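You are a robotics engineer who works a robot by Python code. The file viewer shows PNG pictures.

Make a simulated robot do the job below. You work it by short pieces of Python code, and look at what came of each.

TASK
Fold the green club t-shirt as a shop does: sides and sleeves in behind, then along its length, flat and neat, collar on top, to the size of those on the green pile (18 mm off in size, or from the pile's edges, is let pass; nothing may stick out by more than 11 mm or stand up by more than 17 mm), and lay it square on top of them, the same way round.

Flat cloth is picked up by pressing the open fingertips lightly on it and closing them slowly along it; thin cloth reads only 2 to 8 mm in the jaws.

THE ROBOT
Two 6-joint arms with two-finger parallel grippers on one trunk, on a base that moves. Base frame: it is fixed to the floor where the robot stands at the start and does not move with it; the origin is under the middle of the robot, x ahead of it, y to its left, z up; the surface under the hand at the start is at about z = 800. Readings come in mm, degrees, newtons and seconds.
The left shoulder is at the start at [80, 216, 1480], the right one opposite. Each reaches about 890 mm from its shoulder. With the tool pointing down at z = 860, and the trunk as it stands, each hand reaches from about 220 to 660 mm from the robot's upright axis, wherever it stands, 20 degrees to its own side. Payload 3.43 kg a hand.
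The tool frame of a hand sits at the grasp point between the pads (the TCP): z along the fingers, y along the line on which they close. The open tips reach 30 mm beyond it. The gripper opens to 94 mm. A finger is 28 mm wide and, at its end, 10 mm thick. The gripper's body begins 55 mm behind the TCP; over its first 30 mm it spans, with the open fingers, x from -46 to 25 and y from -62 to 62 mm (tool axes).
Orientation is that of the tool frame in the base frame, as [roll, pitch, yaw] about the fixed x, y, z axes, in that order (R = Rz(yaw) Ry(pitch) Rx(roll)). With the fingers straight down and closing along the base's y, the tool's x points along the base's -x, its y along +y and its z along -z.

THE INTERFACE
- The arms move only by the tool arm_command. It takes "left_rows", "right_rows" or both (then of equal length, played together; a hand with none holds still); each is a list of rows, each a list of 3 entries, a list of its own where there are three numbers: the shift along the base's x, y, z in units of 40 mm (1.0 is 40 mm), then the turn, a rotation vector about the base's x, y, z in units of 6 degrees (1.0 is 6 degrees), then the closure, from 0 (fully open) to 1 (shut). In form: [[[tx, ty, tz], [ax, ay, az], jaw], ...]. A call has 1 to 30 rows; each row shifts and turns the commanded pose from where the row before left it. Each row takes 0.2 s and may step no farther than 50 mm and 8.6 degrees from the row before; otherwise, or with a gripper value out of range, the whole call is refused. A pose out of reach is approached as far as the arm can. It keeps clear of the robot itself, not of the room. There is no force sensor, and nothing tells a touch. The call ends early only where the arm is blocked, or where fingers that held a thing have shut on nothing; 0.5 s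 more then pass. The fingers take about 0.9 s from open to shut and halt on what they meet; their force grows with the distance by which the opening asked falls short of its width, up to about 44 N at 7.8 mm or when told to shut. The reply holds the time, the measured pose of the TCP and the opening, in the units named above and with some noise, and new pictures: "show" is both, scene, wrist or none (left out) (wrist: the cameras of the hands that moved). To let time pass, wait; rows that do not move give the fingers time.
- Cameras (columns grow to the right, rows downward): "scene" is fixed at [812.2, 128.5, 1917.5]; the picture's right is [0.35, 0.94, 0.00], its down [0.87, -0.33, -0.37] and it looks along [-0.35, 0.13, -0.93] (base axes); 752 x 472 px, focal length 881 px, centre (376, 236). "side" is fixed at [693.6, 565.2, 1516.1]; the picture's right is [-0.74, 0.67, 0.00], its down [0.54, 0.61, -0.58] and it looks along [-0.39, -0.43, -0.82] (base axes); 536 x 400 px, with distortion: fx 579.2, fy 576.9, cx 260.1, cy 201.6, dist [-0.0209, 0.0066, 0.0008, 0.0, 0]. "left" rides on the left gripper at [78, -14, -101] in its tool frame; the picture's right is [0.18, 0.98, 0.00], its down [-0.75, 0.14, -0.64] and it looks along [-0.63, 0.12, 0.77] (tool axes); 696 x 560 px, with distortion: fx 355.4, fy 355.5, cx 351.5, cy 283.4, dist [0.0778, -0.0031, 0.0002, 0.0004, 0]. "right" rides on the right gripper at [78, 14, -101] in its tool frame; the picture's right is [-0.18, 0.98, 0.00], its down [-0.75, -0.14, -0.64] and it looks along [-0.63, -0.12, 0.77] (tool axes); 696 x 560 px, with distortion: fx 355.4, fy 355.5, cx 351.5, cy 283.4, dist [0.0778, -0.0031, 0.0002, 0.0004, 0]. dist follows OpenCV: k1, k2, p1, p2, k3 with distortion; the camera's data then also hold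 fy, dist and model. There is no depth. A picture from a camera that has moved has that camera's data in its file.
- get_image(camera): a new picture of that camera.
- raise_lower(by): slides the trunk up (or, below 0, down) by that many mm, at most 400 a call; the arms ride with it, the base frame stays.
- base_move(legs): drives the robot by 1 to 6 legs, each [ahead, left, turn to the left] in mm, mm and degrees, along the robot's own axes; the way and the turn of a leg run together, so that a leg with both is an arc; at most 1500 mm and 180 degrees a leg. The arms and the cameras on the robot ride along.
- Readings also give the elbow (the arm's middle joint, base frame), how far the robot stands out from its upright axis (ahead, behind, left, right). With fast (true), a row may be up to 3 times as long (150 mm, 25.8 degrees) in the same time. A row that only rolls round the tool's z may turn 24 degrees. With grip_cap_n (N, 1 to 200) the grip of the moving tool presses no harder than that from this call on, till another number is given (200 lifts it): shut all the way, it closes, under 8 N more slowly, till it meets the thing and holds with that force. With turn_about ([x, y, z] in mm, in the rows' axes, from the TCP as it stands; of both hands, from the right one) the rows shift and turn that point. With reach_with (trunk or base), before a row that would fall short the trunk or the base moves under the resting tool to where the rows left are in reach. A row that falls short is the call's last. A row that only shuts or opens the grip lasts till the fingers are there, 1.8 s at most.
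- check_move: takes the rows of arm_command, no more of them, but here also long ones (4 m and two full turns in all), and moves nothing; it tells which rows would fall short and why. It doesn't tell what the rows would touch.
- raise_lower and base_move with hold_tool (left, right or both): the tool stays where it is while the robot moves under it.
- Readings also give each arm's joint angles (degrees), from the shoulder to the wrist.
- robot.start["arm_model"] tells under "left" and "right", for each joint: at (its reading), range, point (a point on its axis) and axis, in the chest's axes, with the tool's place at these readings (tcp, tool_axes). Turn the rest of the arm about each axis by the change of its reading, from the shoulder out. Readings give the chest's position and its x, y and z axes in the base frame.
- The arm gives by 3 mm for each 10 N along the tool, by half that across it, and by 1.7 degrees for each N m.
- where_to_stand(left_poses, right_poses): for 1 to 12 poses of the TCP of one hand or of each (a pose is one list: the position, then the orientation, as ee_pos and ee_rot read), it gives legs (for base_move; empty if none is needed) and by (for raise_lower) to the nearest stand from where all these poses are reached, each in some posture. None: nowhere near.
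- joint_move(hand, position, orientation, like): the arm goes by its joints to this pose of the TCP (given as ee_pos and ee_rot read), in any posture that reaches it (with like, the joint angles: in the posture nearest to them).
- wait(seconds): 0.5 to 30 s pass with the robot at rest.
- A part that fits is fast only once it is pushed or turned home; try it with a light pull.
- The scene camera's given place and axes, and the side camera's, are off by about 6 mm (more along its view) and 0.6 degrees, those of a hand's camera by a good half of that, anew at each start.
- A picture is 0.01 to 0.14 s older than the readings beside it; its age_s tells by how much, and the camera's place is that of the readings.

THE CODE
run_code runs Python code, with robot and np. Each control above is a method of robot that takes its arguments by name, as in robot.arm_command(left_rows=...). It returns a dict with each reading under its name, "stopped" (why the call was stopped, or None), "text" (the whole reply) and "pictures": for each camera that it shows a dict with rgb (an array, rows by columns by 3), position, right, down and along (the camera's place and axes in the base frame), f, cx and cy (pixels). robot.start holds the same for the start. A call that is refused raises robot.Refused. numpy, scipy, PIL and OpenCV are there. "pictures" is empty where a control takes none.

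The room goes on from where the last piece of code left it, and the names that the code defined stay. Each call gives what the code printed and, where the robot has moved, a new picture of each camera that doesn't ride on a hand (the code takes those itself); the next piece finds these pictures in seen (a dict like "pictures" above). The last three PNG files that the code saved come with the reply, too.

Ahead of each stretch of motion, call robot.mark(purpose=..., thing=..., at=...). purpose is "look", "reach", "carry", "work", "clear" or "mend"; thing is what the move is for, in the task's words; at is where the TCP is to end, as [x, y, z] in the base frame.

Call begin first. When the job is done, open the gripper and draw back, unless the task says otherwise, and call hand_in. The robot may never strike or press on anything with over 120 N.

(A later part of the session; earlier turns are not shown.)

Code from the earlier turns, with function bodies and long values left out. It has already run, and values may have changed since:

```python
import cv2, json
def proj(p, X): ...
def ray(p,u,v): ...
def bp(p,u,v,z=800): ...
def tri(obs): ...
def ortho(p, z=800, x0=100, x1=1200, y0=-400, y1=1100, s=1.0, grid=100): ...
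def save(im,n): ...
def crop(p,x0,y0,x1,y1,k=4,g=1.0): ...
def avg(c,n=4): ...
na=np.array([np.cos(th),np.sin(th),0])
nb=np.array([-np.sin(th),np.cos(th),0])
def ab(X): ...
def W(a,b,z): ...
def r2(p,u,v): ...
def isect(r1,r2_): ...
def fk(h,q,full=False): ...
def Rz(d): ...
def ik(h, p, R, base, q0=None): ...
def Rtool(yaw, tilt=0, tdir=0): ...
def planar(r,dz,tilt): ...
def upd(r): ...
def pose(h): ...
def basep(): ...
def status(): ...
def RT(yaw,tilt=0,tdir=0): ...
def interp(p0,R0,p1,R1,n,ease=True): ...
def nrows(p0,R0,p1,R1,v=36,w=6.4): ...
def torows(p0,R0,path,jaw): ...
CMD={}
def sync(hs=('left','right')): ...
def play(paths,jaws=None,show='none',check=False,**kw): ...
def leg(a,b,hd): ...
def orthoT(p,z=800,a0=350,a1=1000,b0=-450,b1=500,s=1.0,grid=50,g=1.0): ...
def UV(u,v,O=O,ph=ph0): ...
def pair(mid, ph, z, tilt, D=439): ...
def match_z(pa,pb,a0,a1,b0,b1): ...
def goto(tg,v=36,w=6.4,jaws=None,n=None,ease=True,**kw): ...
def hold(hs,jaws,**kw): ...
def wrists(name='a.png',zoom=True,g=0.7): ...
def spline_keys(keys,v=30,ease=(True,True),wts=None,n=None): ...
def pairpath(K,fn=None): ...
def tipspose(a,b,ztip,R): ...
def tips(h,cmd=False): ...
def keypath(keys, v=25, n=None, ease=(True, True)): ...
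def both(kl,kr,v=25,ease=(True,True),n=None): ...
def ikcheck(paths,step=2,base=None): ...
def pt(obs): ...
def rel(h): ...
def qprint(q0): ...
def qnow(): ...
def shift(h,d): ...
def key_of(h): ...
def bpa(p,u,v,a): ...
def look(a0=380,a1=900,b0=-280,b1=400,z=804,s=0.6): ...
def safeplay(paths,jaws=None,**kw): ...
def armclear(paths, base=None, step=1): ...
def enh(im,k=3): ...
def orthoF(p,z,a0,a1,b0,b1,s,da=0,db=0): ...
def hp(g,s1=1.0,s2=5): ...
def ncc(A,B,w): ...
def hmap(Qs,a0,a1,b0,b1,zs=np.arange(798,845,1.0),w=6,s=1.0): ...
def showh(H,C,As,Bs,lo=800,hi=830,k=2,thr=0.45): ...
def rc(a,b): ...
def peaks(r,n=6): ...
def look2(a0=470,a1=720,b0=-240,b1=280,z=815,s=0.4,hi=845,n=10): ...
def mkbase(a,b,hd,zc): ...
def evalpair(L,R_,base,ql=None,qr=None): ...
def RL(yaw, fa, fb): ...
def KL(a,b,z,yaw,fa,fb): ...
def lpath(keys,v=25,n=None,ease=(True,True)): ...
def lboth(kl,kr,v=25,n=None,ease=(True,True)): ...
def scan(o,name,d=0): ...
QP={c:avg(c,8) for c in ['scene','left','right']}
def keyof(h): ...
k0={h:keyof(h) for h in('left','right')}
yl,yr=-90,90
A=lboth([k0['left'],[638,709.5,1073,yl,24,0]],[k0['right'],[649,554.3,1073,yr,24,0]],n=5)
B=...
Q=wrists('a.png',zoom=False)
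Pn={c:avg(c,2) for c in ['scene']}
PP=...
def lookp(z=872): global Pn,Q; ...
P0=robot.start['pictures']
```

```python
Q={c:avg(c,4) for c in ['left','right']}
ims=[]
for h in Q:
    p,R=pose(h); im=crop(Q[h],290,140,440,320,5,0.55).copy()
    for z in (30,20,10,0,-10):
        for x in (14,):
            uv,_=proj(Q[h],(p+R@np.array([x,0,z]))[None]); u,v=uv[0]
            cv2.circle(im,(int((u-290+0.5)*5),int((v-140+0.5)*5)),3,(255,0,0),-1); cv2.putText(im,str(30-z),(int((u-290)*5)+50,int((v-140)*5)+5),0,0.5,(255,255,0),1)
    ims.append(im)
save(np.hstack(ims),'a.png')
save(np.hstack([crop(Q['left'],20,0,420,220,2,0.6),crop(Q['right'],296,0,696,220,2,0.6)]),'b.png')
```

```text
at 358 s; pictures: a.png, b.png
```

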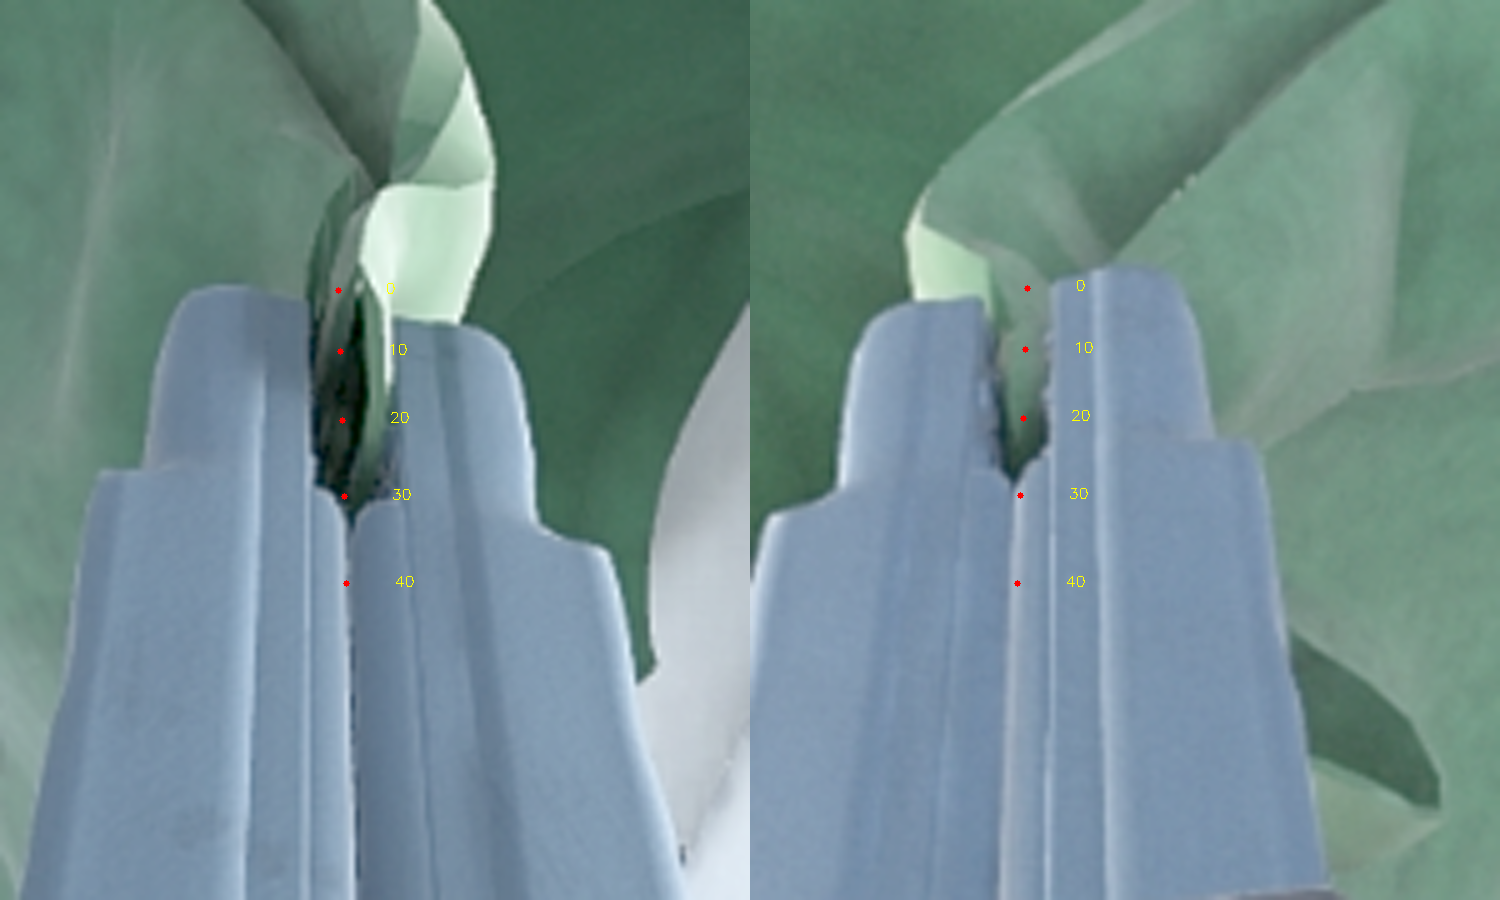

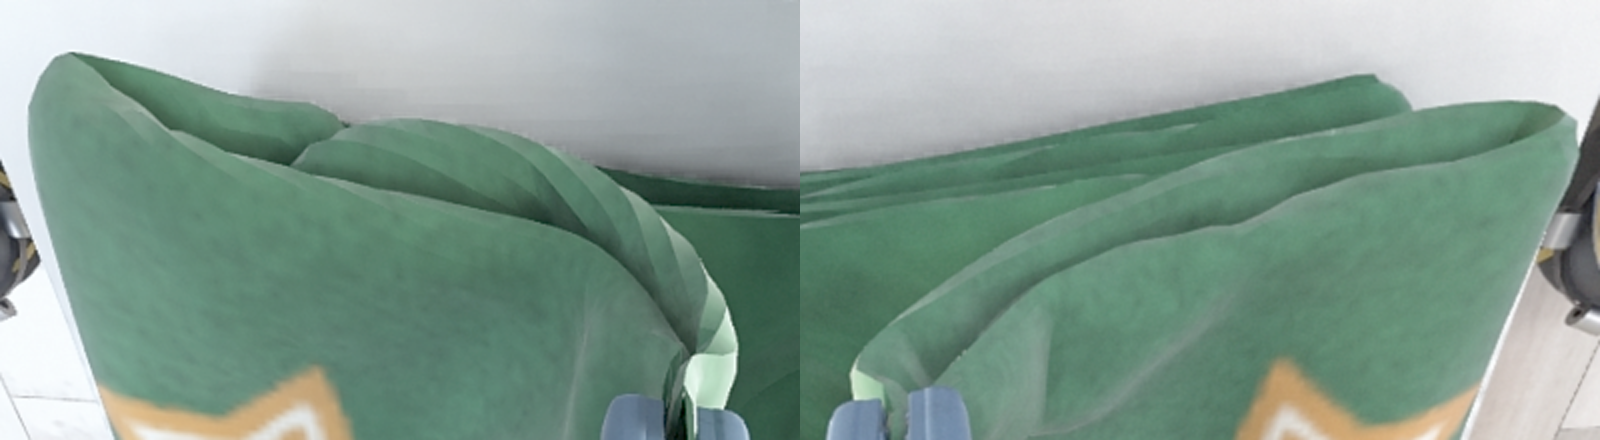

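```python
r=robot.raise_lower(by=-58); upd(r); sync(); status()
k0={h:keyof(h) for h in('left','right')}; print(np.round(k0['left'],1),np.round(k0['right'],1))
PP=lboth([k0['left'],[818,711,903,yl,11,0],[836,711.5,888,yl,10,0]],
        [k0['right'],[820,556,903,yr,11,0],[836,556.5,888,yr,10,0]],n=6)
ikcheck(PP,1)
r=safeplay(PP); status()
lookp(878)
```

```text
left ab [784.5 710.7 946.2] z-axis(ab) [0.23, -0.0, -0.97] open 4.9 q [-15.4, 35.1, 0.0, 67.7, -3.4, -90.2, -75.5]
right ab [787.7 556.7 946.4] z-axis(ab) [0.23, 0.0, -0.97] open 4.6 q [-13.5, 34.6, 0.0, 68.6, -3.1, -90.4, -76.6]
base ab [ 122.7  643.5 1386.5] hd 23.6 t 359.4 stopped None
[791.3 710.7 917.  -90.1  13.1  -0. ] [794.5 556.8 917.2  90.1  13.2   0. ]
n 6 dist [154. 155. 155. 155. 155. 155.]
left maxerr 0.0 qmin [-16.   36.5   0.   36.5  -3.3 -89.2 -75.6] qmax [-14.6  49.4   0.   65.   -2.5 -76.2 -75. ]
right maxerr 0.0 qmin [-12.6  35.1   0.   42.7  -2.9 -90.1 -77.6] qmax [-11.6  46.2   0.   67.6  -2.2 -79.1 -77.1]
left err [-0.5  0.3 -0.1]
right err [ 0.2 -0.3  0.1]
left ab [830.2 711.8 917.4] z-axis(ab) [0.18, -0.0, -0.98] open 4.9 q [-13.9, 48.6, 0.0, 38.2, -2.3, -76.9, -76.2]
right ab [831.  556.2 917.6] z-axis(ab) [0.17, -0.01, -0.98] open 4.6 q [-12.3, 47.1, 0.0, 41.0, -2.6, -78.4, -76.6]
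base ab [ 122.7  643.5 1386.5] hd 23.6 t 361.9 stopped None
at 366 s; pictures: scene, side, a.png, b.png, c.png
```

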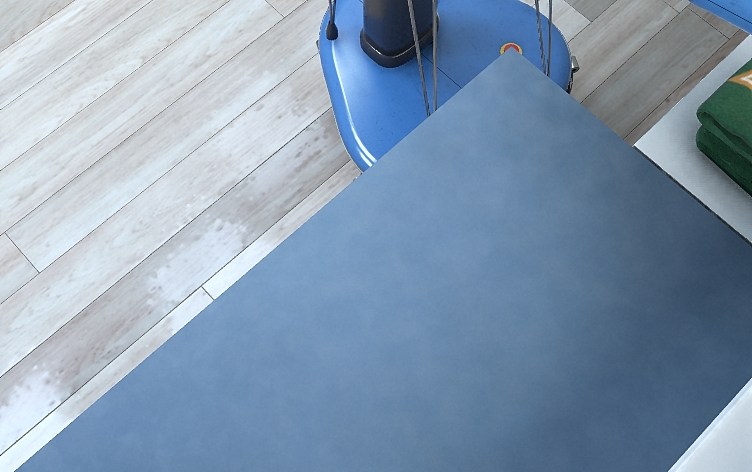

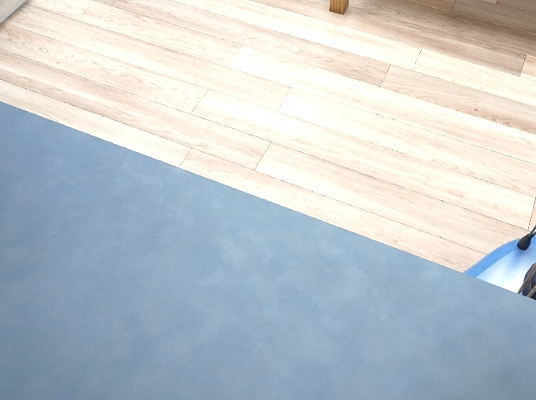

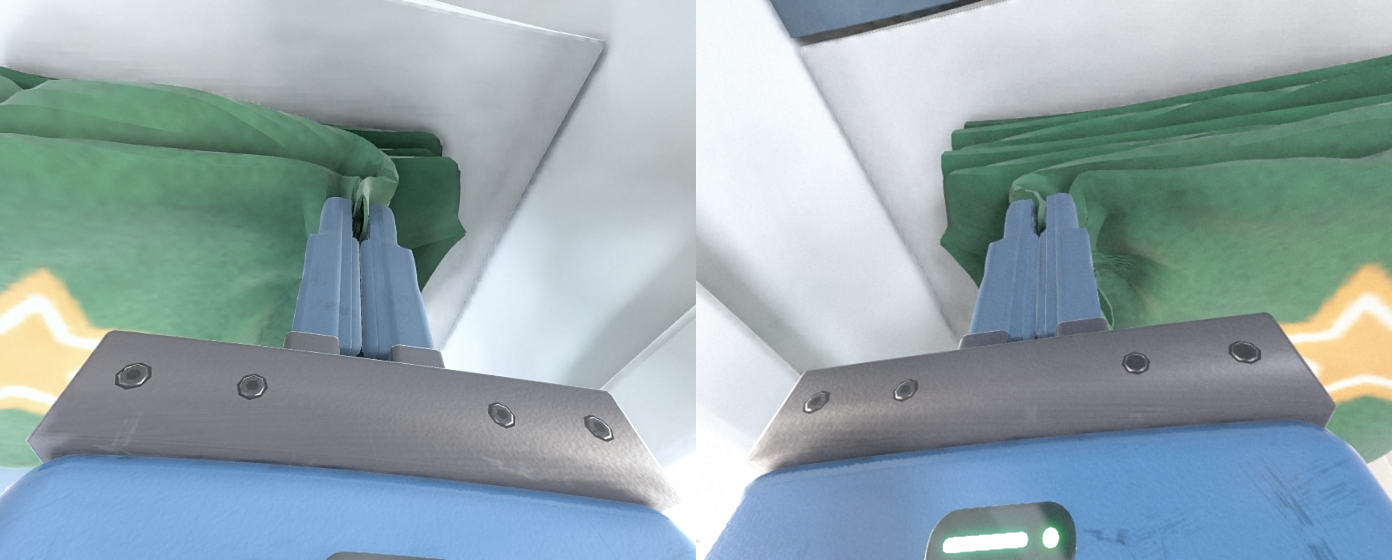

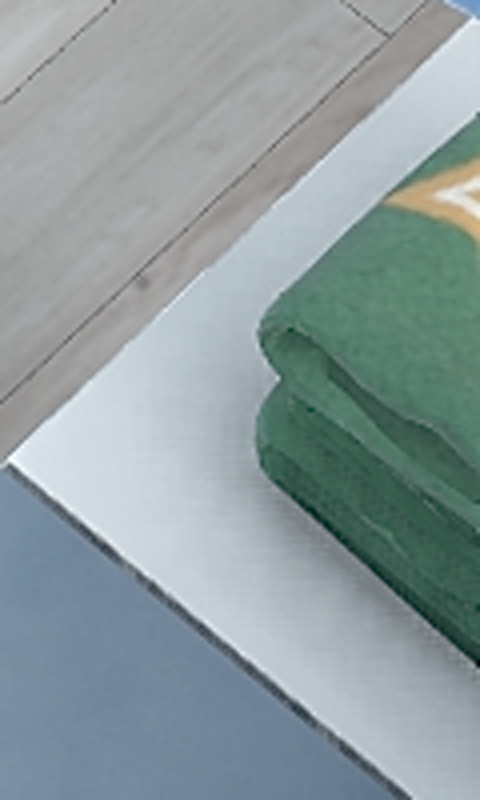

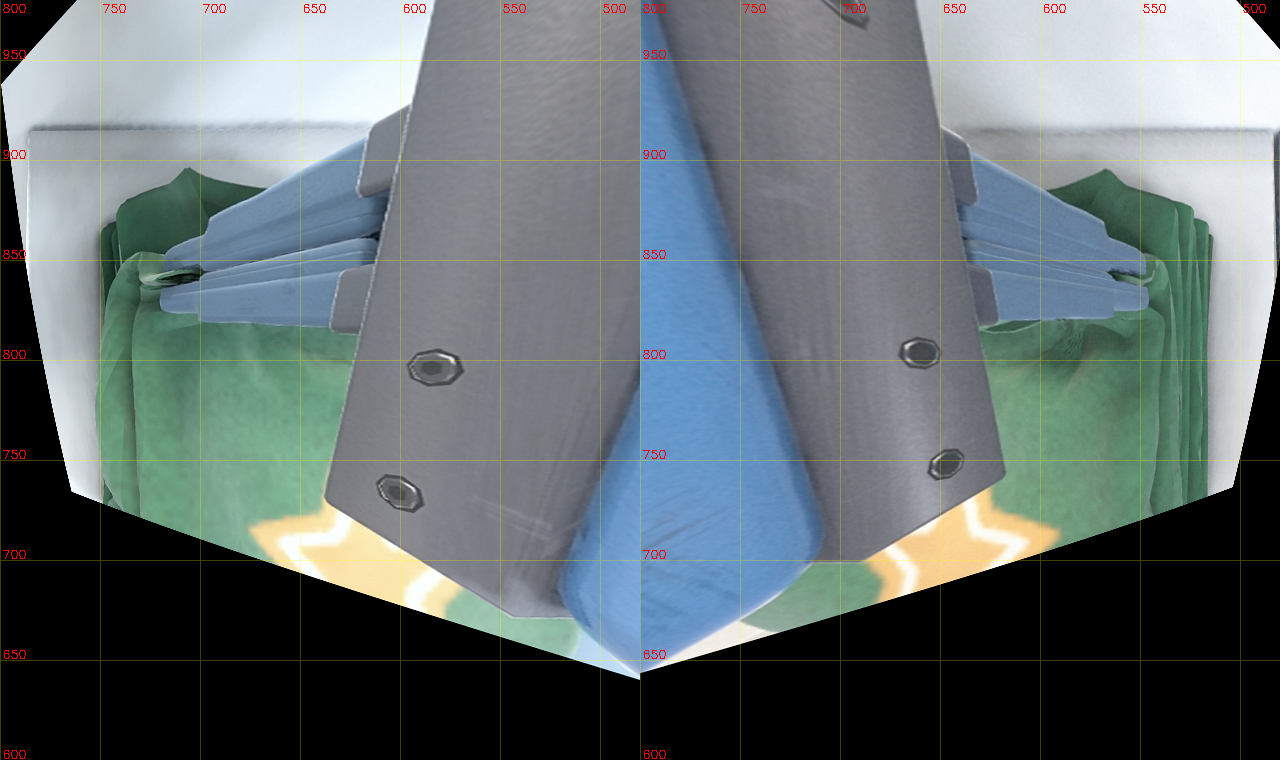

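```python
def NF(a,b,z,yaw,fa,fb,op):
    # pose with the inner edge of the near fingertip at (a,b,z)
    R=RL(yaw,fa,fb); e=R[:,1]*np.sign(R[:,1]@na)
    return (W(a,b,z)+e*op/2-30*R[:,2],R)
def nfpath(keys,n,ease=(True,True)):
    K=spline_keys(np.array(keys,float),v=25,wts=[1,1,1,3,3,3,0.5],n=n,ease=ease); return [NF(*k) for k in K],[float(np.clip(1-k[6]/94,0,1)) for k in K]
def sillclear(path,op=94):
    # largest a of the hand (fingers, body) in the sill's height band
    m=[]
    for p,R in path:
        pts=[]
        for z in np.arange(-150,31,5):
            y=62 if z<=-55 else op/2+10+(30-z)*0.12
            pts+= [p+R@np.array([x,s*y,z]) for s in(-1,1) for x in ((-46,25) if z<=-55 else (-14,14))]
        P=np.array([ab(x) for x in pts]); k=(P[:,2]>945)&(P[:,2]<985)
        m.append(P[k,0].max() if k.any() else 0)
    return np.round(m)
robot.mark(purpose="work",thing="green club t-shirt: let the collar end down flat",at=[float(x) for x in W(845,637,922)])
PP={};JJ={}
for h,b,y in(('left',711.5,yl),('right',556.5,yr)):
    PP[h],JJ[h]=nfpath([[833.5,b,887.6,y,10,0,5],[838,b,886,y,24,0,46]],6)
    print(sillclear(PP[h],46))
    JJ[h]=JJ[h][1:]+JJ[h][-1:]
print(JJ)
ikcheck(PP,1)
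r=safeplay(PP,JJ); status()
lookp(878)
```

```text
[882. 868. 871. 874. 877. 877.]
[882. 868. 871. 874. 877. 877.]
{'left': [0.8351063829787234, 0.7287234042553192, 0.6223404255319149, 0.5478723404255319, 0.5106382978723405, 0.5106382978723405], 'right': [0.8351063829787234, 0.7287234042553192, 0.6223404255319149, 0.5478723404255319, 0.5106382978723405, 0.5106382978723405]}
left maxerr 0.0 qmin [-15.4  40.6   0.   38.2  -6.4 -75.8 -75.5] qmax [-14.7  48.5   0.   51.5  -2.8 -68.9 -74.2]
right maxerr 0.0 qmin [-12.2  38.3   0.   44.1  -5.5 -78.6 -77.5] qmax [-11.6  45.4   0.   55.7  -2.4 -70.6 -76.4]
left err [ 0.1  0.3 -1.1]
right err [ 0.1 -0.3 -0.4]
left ab [846.9 711.8 921.7] z-axis(ab) [0.4, -0.0, -0.92] open 45.4 q [-14.6, 40.6, 0.0, 51.6, -5.9, -69.3, -74.9]
right ab [847.  556.2 922.4] z-axis(ab) [0.41, -0.0, -0.91] open 45.8 q [-13.0, 38.9, 0.0, 54.5, -5.8, -70.1, -75.7]
base ab [ 122.7  643.5 1386.5] hd 23.6 t 369.0 stopped None
at 373 s; pictures: scene, side, a.png, b.png, c.png
```

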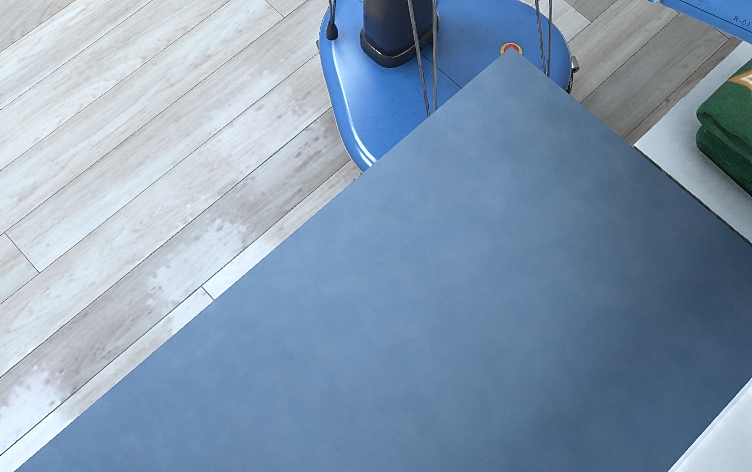

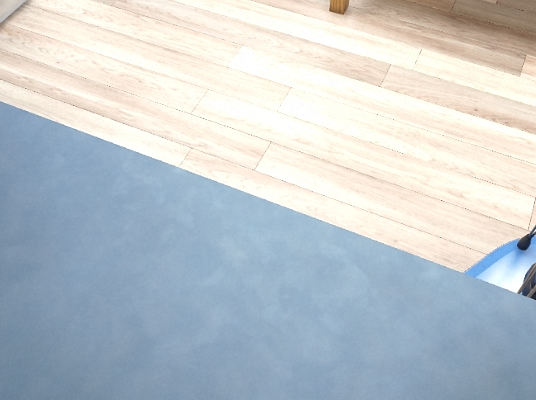

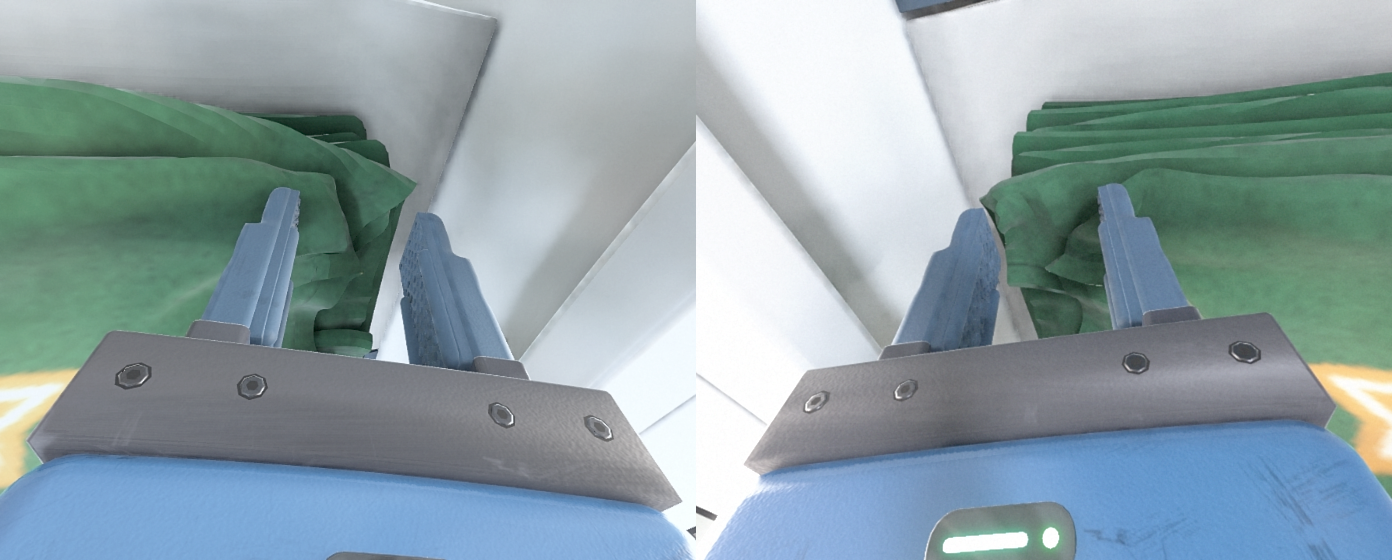

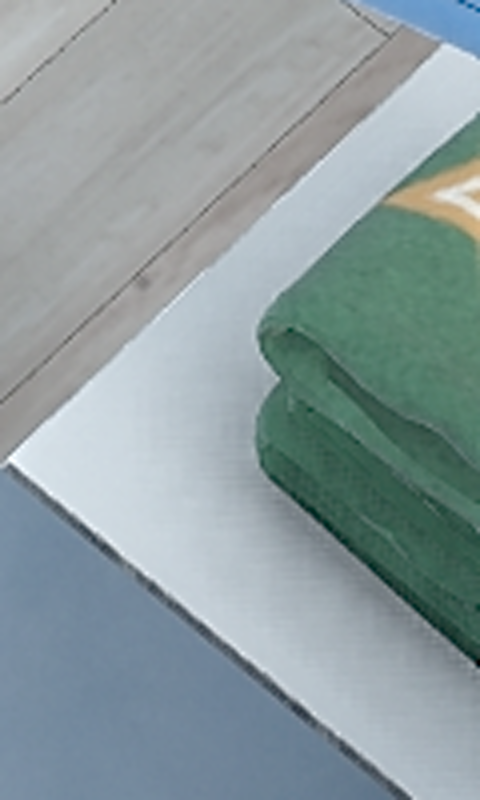

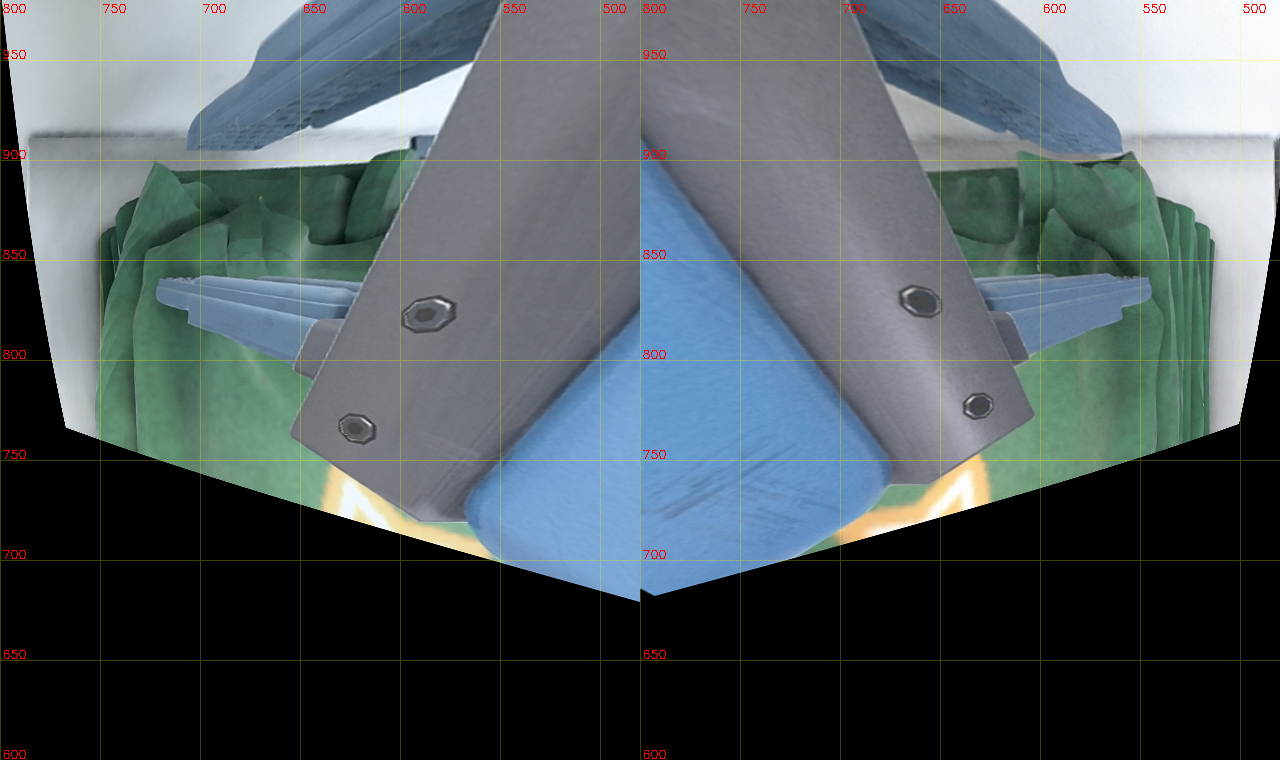

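```python
Q={c:avg(c,4) for c in ['left','right']}
save(np.hstack([crop(Q['left'],220,100,460,370,3.5,0.5),crop(Q['right'],240,100,480,370,3.5,0.5)]),'a.png')
save(np.hstack([orthoT(Q['left'],880,790,930,560,770,0.25,10,0.5),orthoT(Q['right'],880,790,930,505,715,0.25,10,0.5)]),'b.png')
print(ab(Q['left']['position']),ab(Q['right']['position']))
```

```text
[ 793.5  789.5 1009.2] [ 792.6  479.3 1008.5]
at 380 s; pictures: a.png, b.png
```

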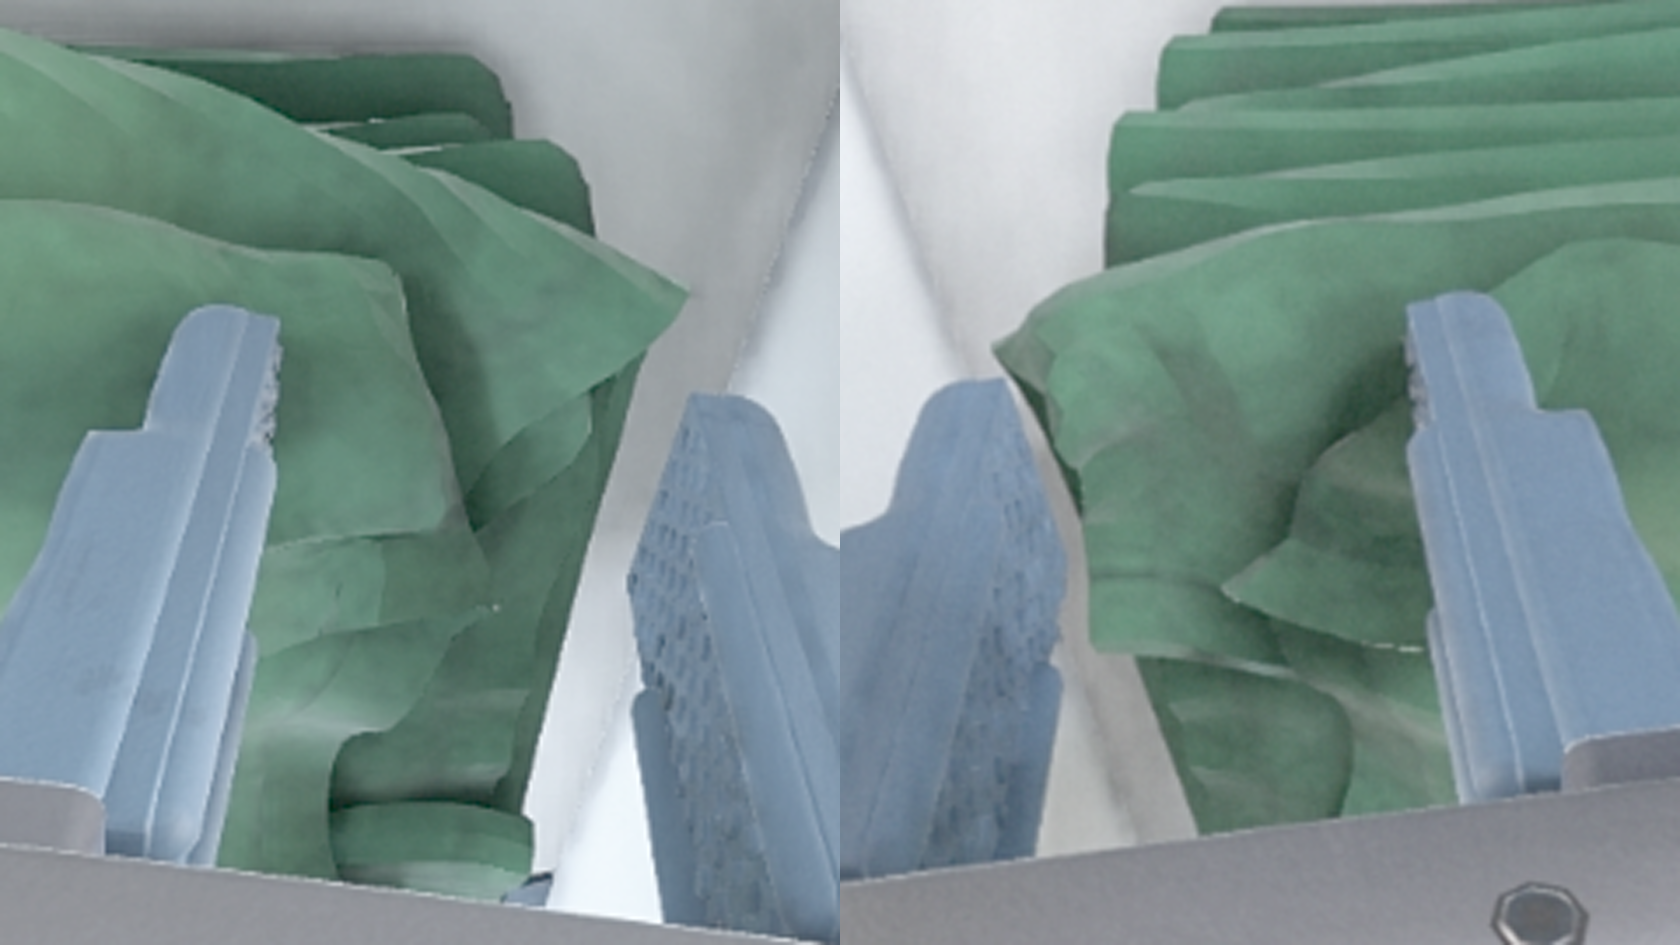

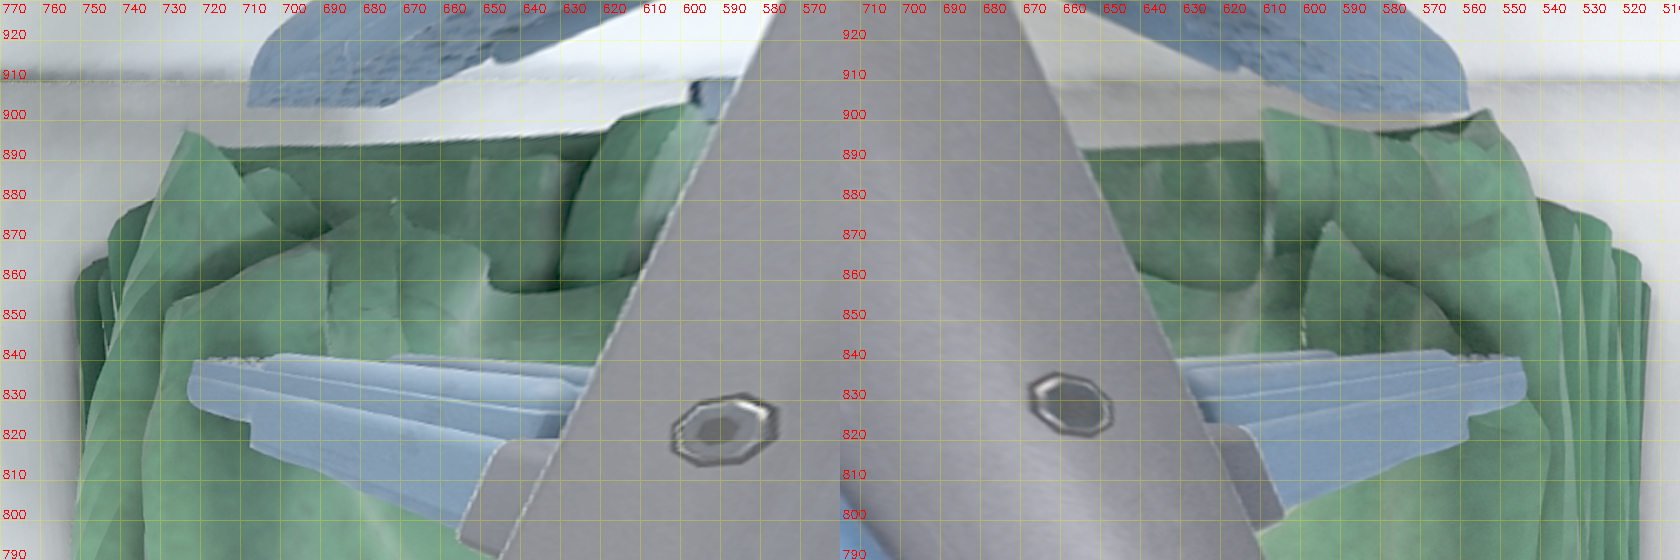

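```python
robot.mark(purpose="work",thing="green club t-shirt: draw the collar half forward over the hem",at=[float(x) for x in W(885,637,912)])
PP={};JJ={}
kl=[[838,711.5,886,yl,24,0,46],[836,710,888,yl,25,0,42],[834,709,886,yl,26,0,38],[834,709,879,yl,27,0,36]]
kr=[[838,556.5,886,yr,24,0,46],[835,562,892,yr,25,0,42],[829,569,888,yr,26,0,38],[828,569,879,yr,27,0,36]]
for h,k,da in(('left',kl,25),('right',kr,27)):
    p1,j1=nfpath(k,5); e=list(k[-1]); e2=list(e); e2[0]+=da; e2[4]=31
    p2,j2=nfpath([e,e2],6)
    PP[h]=p1+p2; JJ[h]=[1-36/94]*len(PP[h]); print(sillclear(PP[h],36))
ikcheck(PP,1); print(armclear(PP,step=3))
r=safeplay(PP,JJ); status()
def lookq(z=880):
    global Q,Pn
    Q={c:avg(c,3) for c in ['left','right']}; Pn={c:avg(c,2) for c in ['scene']}
    save(np.hstack([crop(Q[c],0,0,696,560,1,0.6) for c in Q]),'a.png')
    save(crop(Pn['scene'],632,30,752,230,4,0.6),'b.png')
    save(np.hstack([orthoT(Q['left'],z,770,940,560,770,0.25,10,0.5),orthoT(Q['right'],z,770,940,505,715,0.25,10,0.5)]),'c.png')
    print(ab(Q['left']['position']),ab(Q['right']['position']))
lookq()
```

```text
[871. 867. 861. 858. 858. 859. 863. 868. 873. 876. 878.]
[871. 868. 858. 854. 852. 854. 857. 863. 868. 872. 874.]
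left maxerr 0.0 qmin [-16.2  36.4   0.   51.   -9.  -69.3 -74. ] qmax [-15.5  39.9   0.   56.8  -6.5 -60.  -72.3]
right maxerr 0.0 qmin [-14.1  33.5   0.   55.8  -8.4 -71.6 -76.2] qmax [-12.5  37.7   0.   61.8  -5.7 -62.  -73.6]
[152 140 140 140]
left err [-0.4  0.7 -0.8]
right err [-0.1 -0.9 -0.7]
left ab [858.6 709.7 913.2] z-axis(ab) [0.51, -0.0, -0.86] open 35.5 q [-15.0, 38.4, 0.0, 51.8, -8.4, -60.3, -73.1]
right ab [854.8 568.1 913.3] z-axis(ab) [0.52, -0.0, -0.86] open 35.7 q [-14.5, 36.8, 0.0, 54.6, -8.7, -61.6, -72.9]
base ab [ 122.7  643.5 1386.5] hd 23.6 t 383.9 stopped None
[794.3 787.4 992.5] [790.6 492.  992.3]
at 384 s; pictures: scene, side, a.png, b.png, c.png
```

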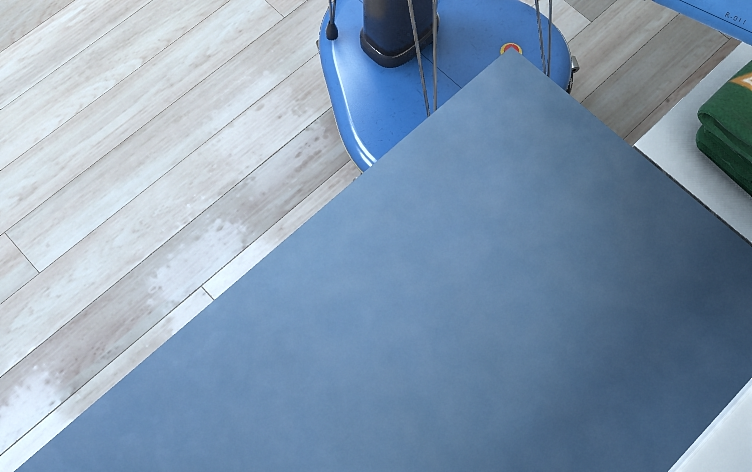

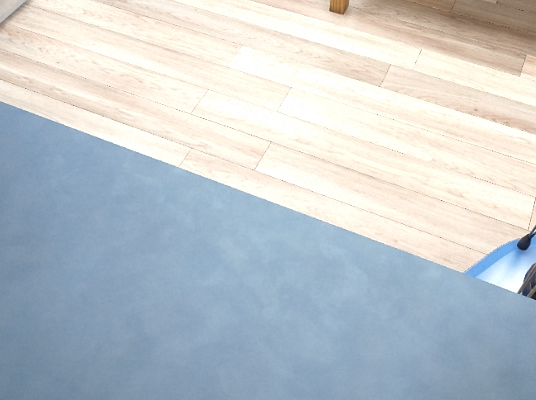

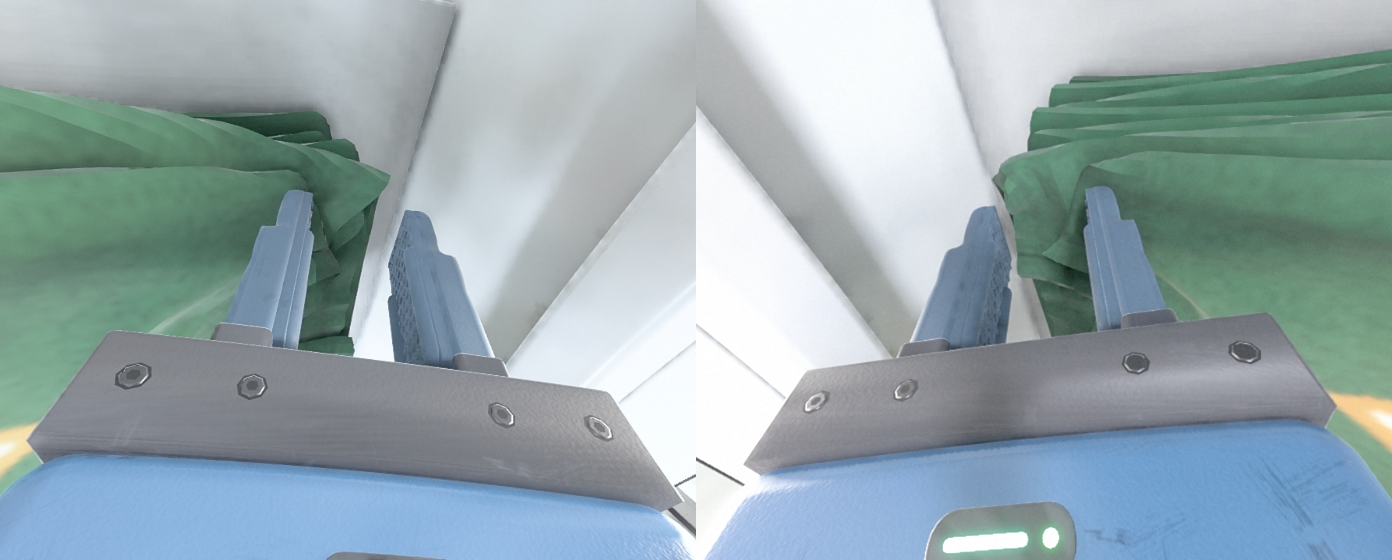

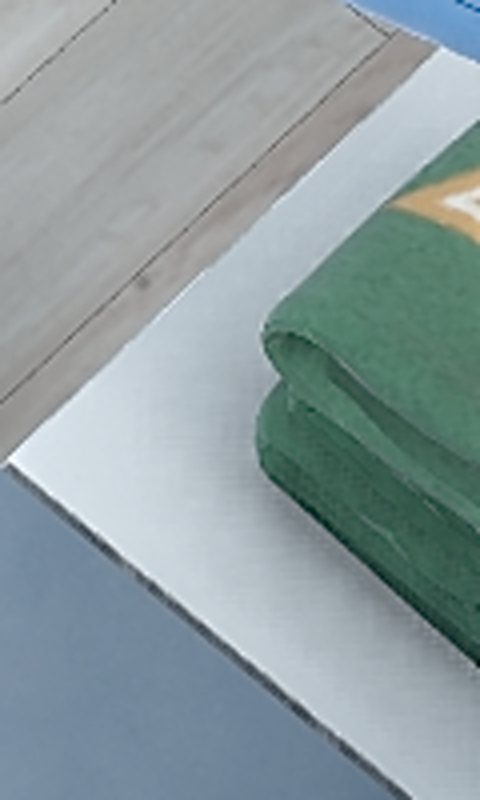

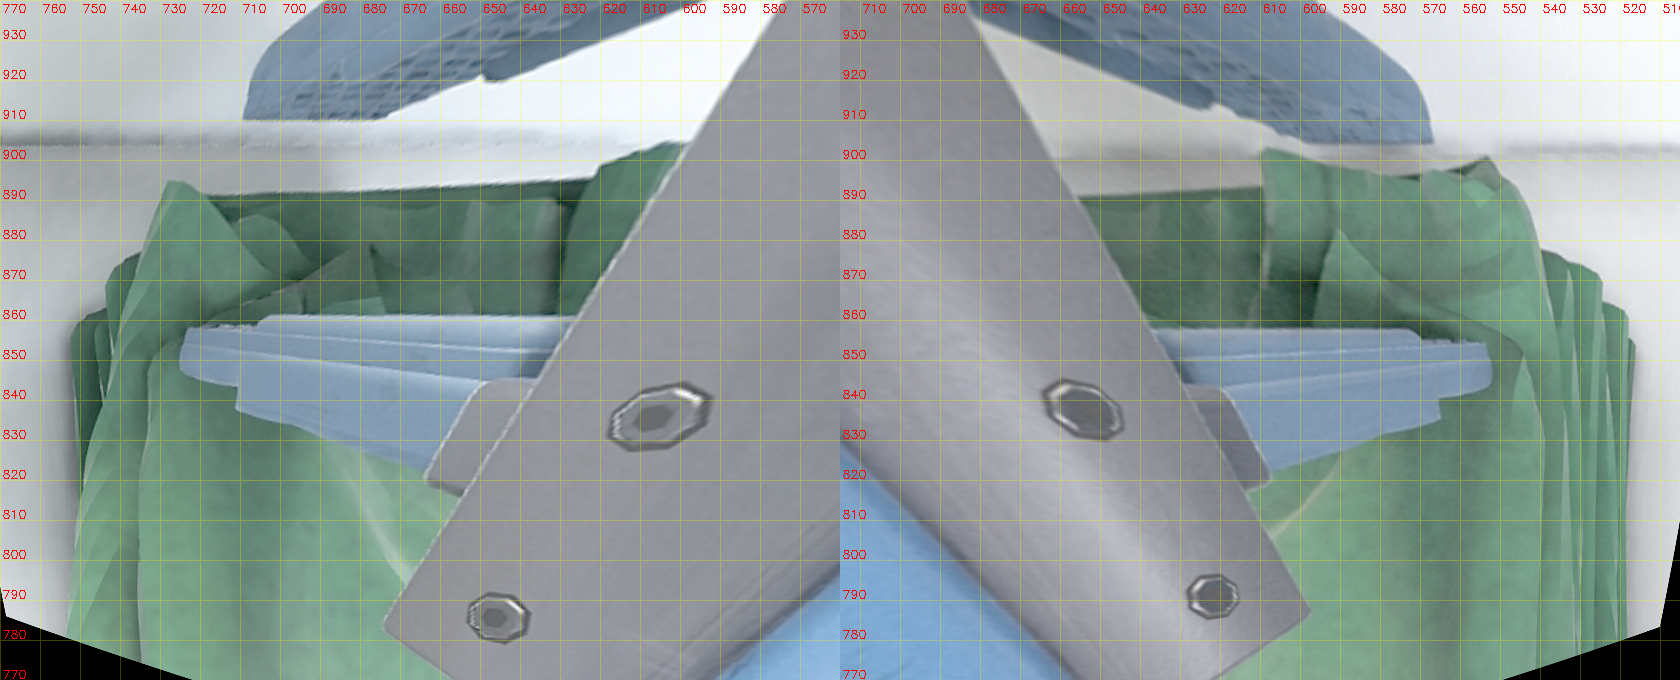

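```python
PP={};JJ={}
kl=[[859,709,879,yl,31,0,36],[853,709,890,yl,30,0,36],[836,708.5,891,yl,28,0,36],[830,708,884,yl,27,0,36],[830,708,873,yl,27,0,36]]
kr=[[855,569,879,yr,31,0,36],[850,569,890,yr,30,0,36],[834,569,891,yr,28,0,36],[828,569,884,yr,27,0,36],[828,569,873,yr,27,0,36]]
for h,k,da in(('left',kl,24),('right',kr,24)):
    p1,j1=nfpath(k,7); e=list(k[-1]); e2=list(e); e2[0]+=da; e2[4]=30
    p2,j2=nfpath([e,e2],6)
    PP[h]=p1+p2
ikcheck(PP,1)
r=safeplay(PP); status()
lookq()
```

```text
left maxerr 0.0 qmin [-16.4  35.5   0.   50.4  -8.8 -68.5 -73.2] qmax [-15.9  38.7   0.   59.2  -7.6 -60.4 -72.2]
right maxerr 0.0 qmin [-14.1  33.5   0.   54.6  -8.2 -69.9 -74.4] qmax [-13.8  36.4   0.   62.8  -7.1 -62.  -73.6]
left err [-2.4 -0.   1.4]
right err [-2.  -0.4  1.8]
left ab [852.2 708.  909.4] z-axis(ab) [0.49, 0.0, -0.87] open 35.5 q [-15.3, 38.5, 0.0, 51.2, -8.3, -61.4, -73.0]
right ab [850.6 568.6 909.8] z-axis(ab) [0.49, 0.0, -0.87] open 35.9 q [-14.4, 37.2, 0.0, 53.5, -8.1, -62.3, -73.1]
base ab [ 122.7  643.5 1386.5] hd 23.6 t 386.9 stopped None
[790.  785.7 990.5] [788.1 491.8 989.8]
at 392 s; pictures: scene, side, a.png, b.png, c.png
```

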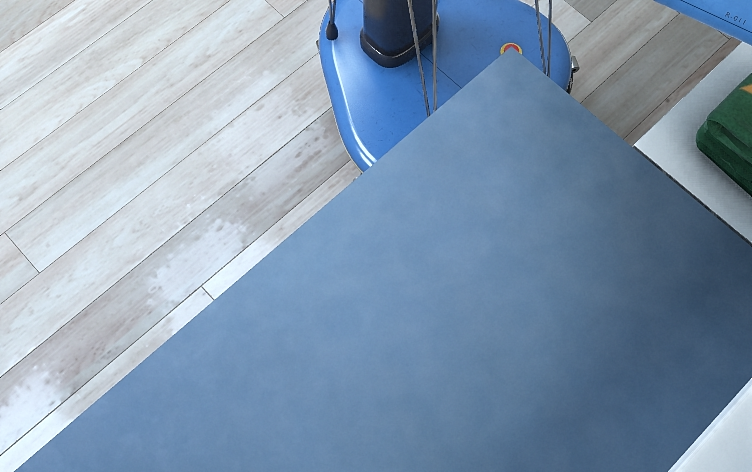

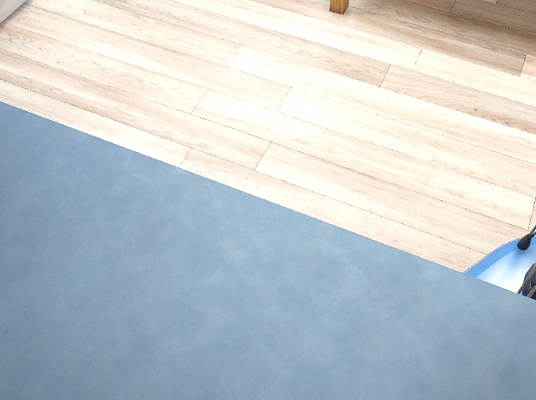

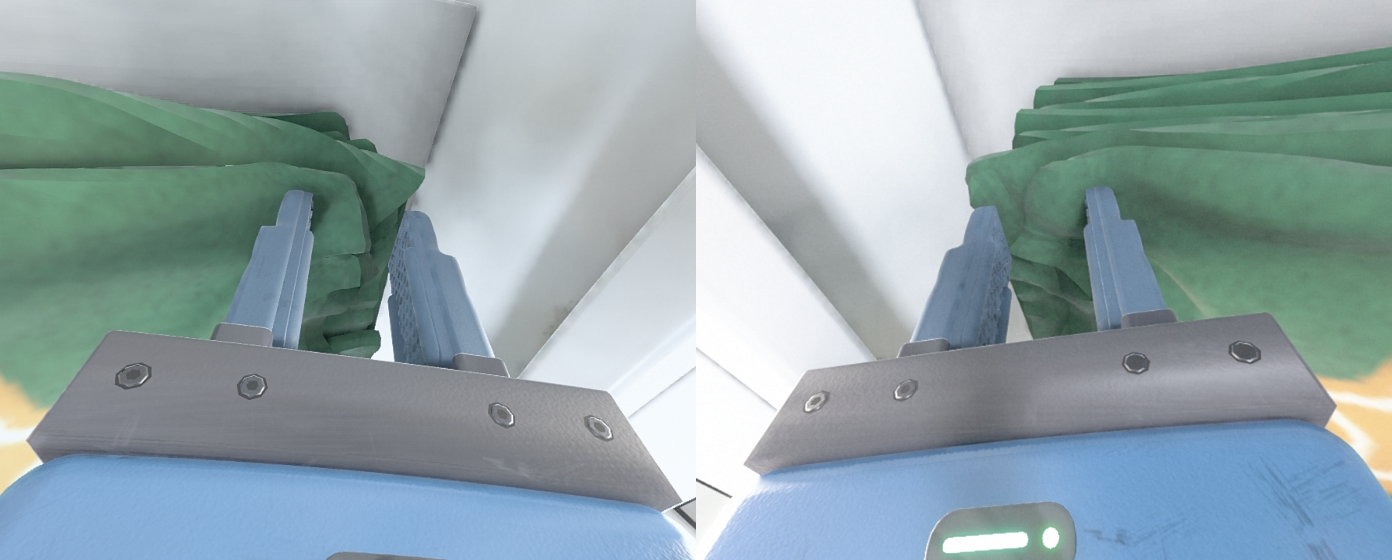

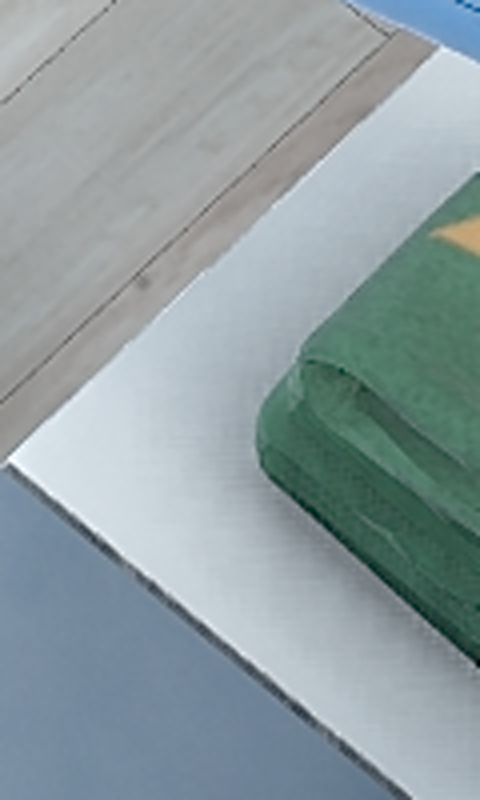

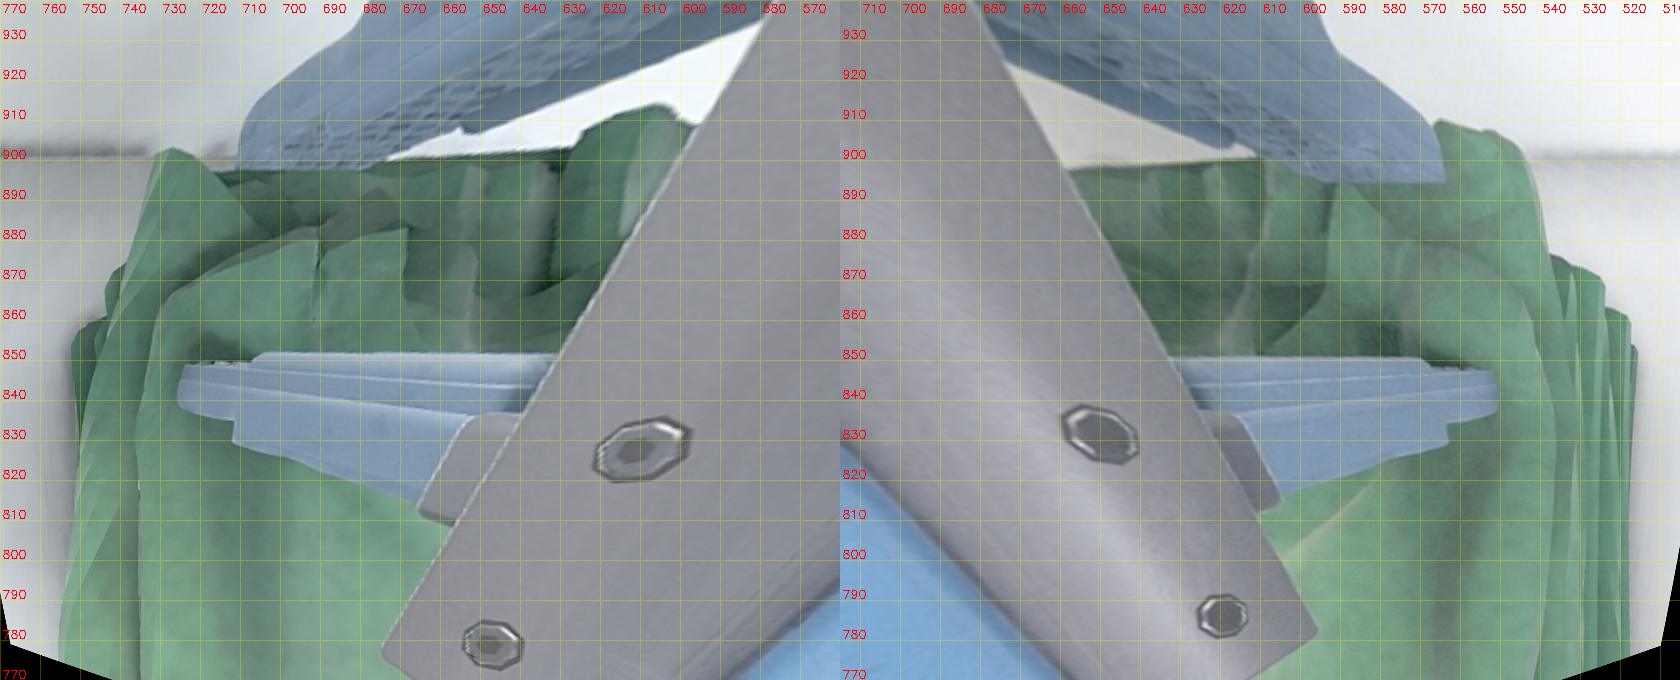

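```python
PP={}
for h,a,b,y in(('left',854,708,yl),('right',852,569,yr)):
    p1,_=nfpath([[a,b,873,y,30,0,36],[a-1,b,876.2,y,30,0,36]],2)
    p2,_=nfpath([[a-1,b,876.2,y,30,0,36],[a+16,b,876.2,y,32,0,36]],6)
    PP[h]=p1+p2; print(sillclear(PP[h],36))
r=safeplay(PP); status()
lookq()
```

```text
[872. 873. 874. 877. 880. 884. 886. 888.]
[870. 871. 872. 875. 878. 882. 884. 886.]
left err [-0.5  0.6 -0.3]
right err [-0.9 -0.4  0.1]
left ab [868.9 708.6 910.9] z-axis(ab) [0.53, -0.0, -0.85] open 35.5 q [-14.9, 40.7, 0.0, 46.9, -8.8, -57.0, -72.6]
right ab [866.4 568.6 911.3] z-axis(ab) [0.53, -0.0, -0.85] open 35.7 q [-14.3, 39.1, 0.0, 49.8, -9.0, -58.2, -72.6]
base ab [ 122.7  643.5 1386.5] hd 23.6 t 397.1 stopped None
[803.5 786.6 989.2] [800.7 491.7 988.6]
at 397 s; pictures: scene, side, a.png, b.png, c.png
```

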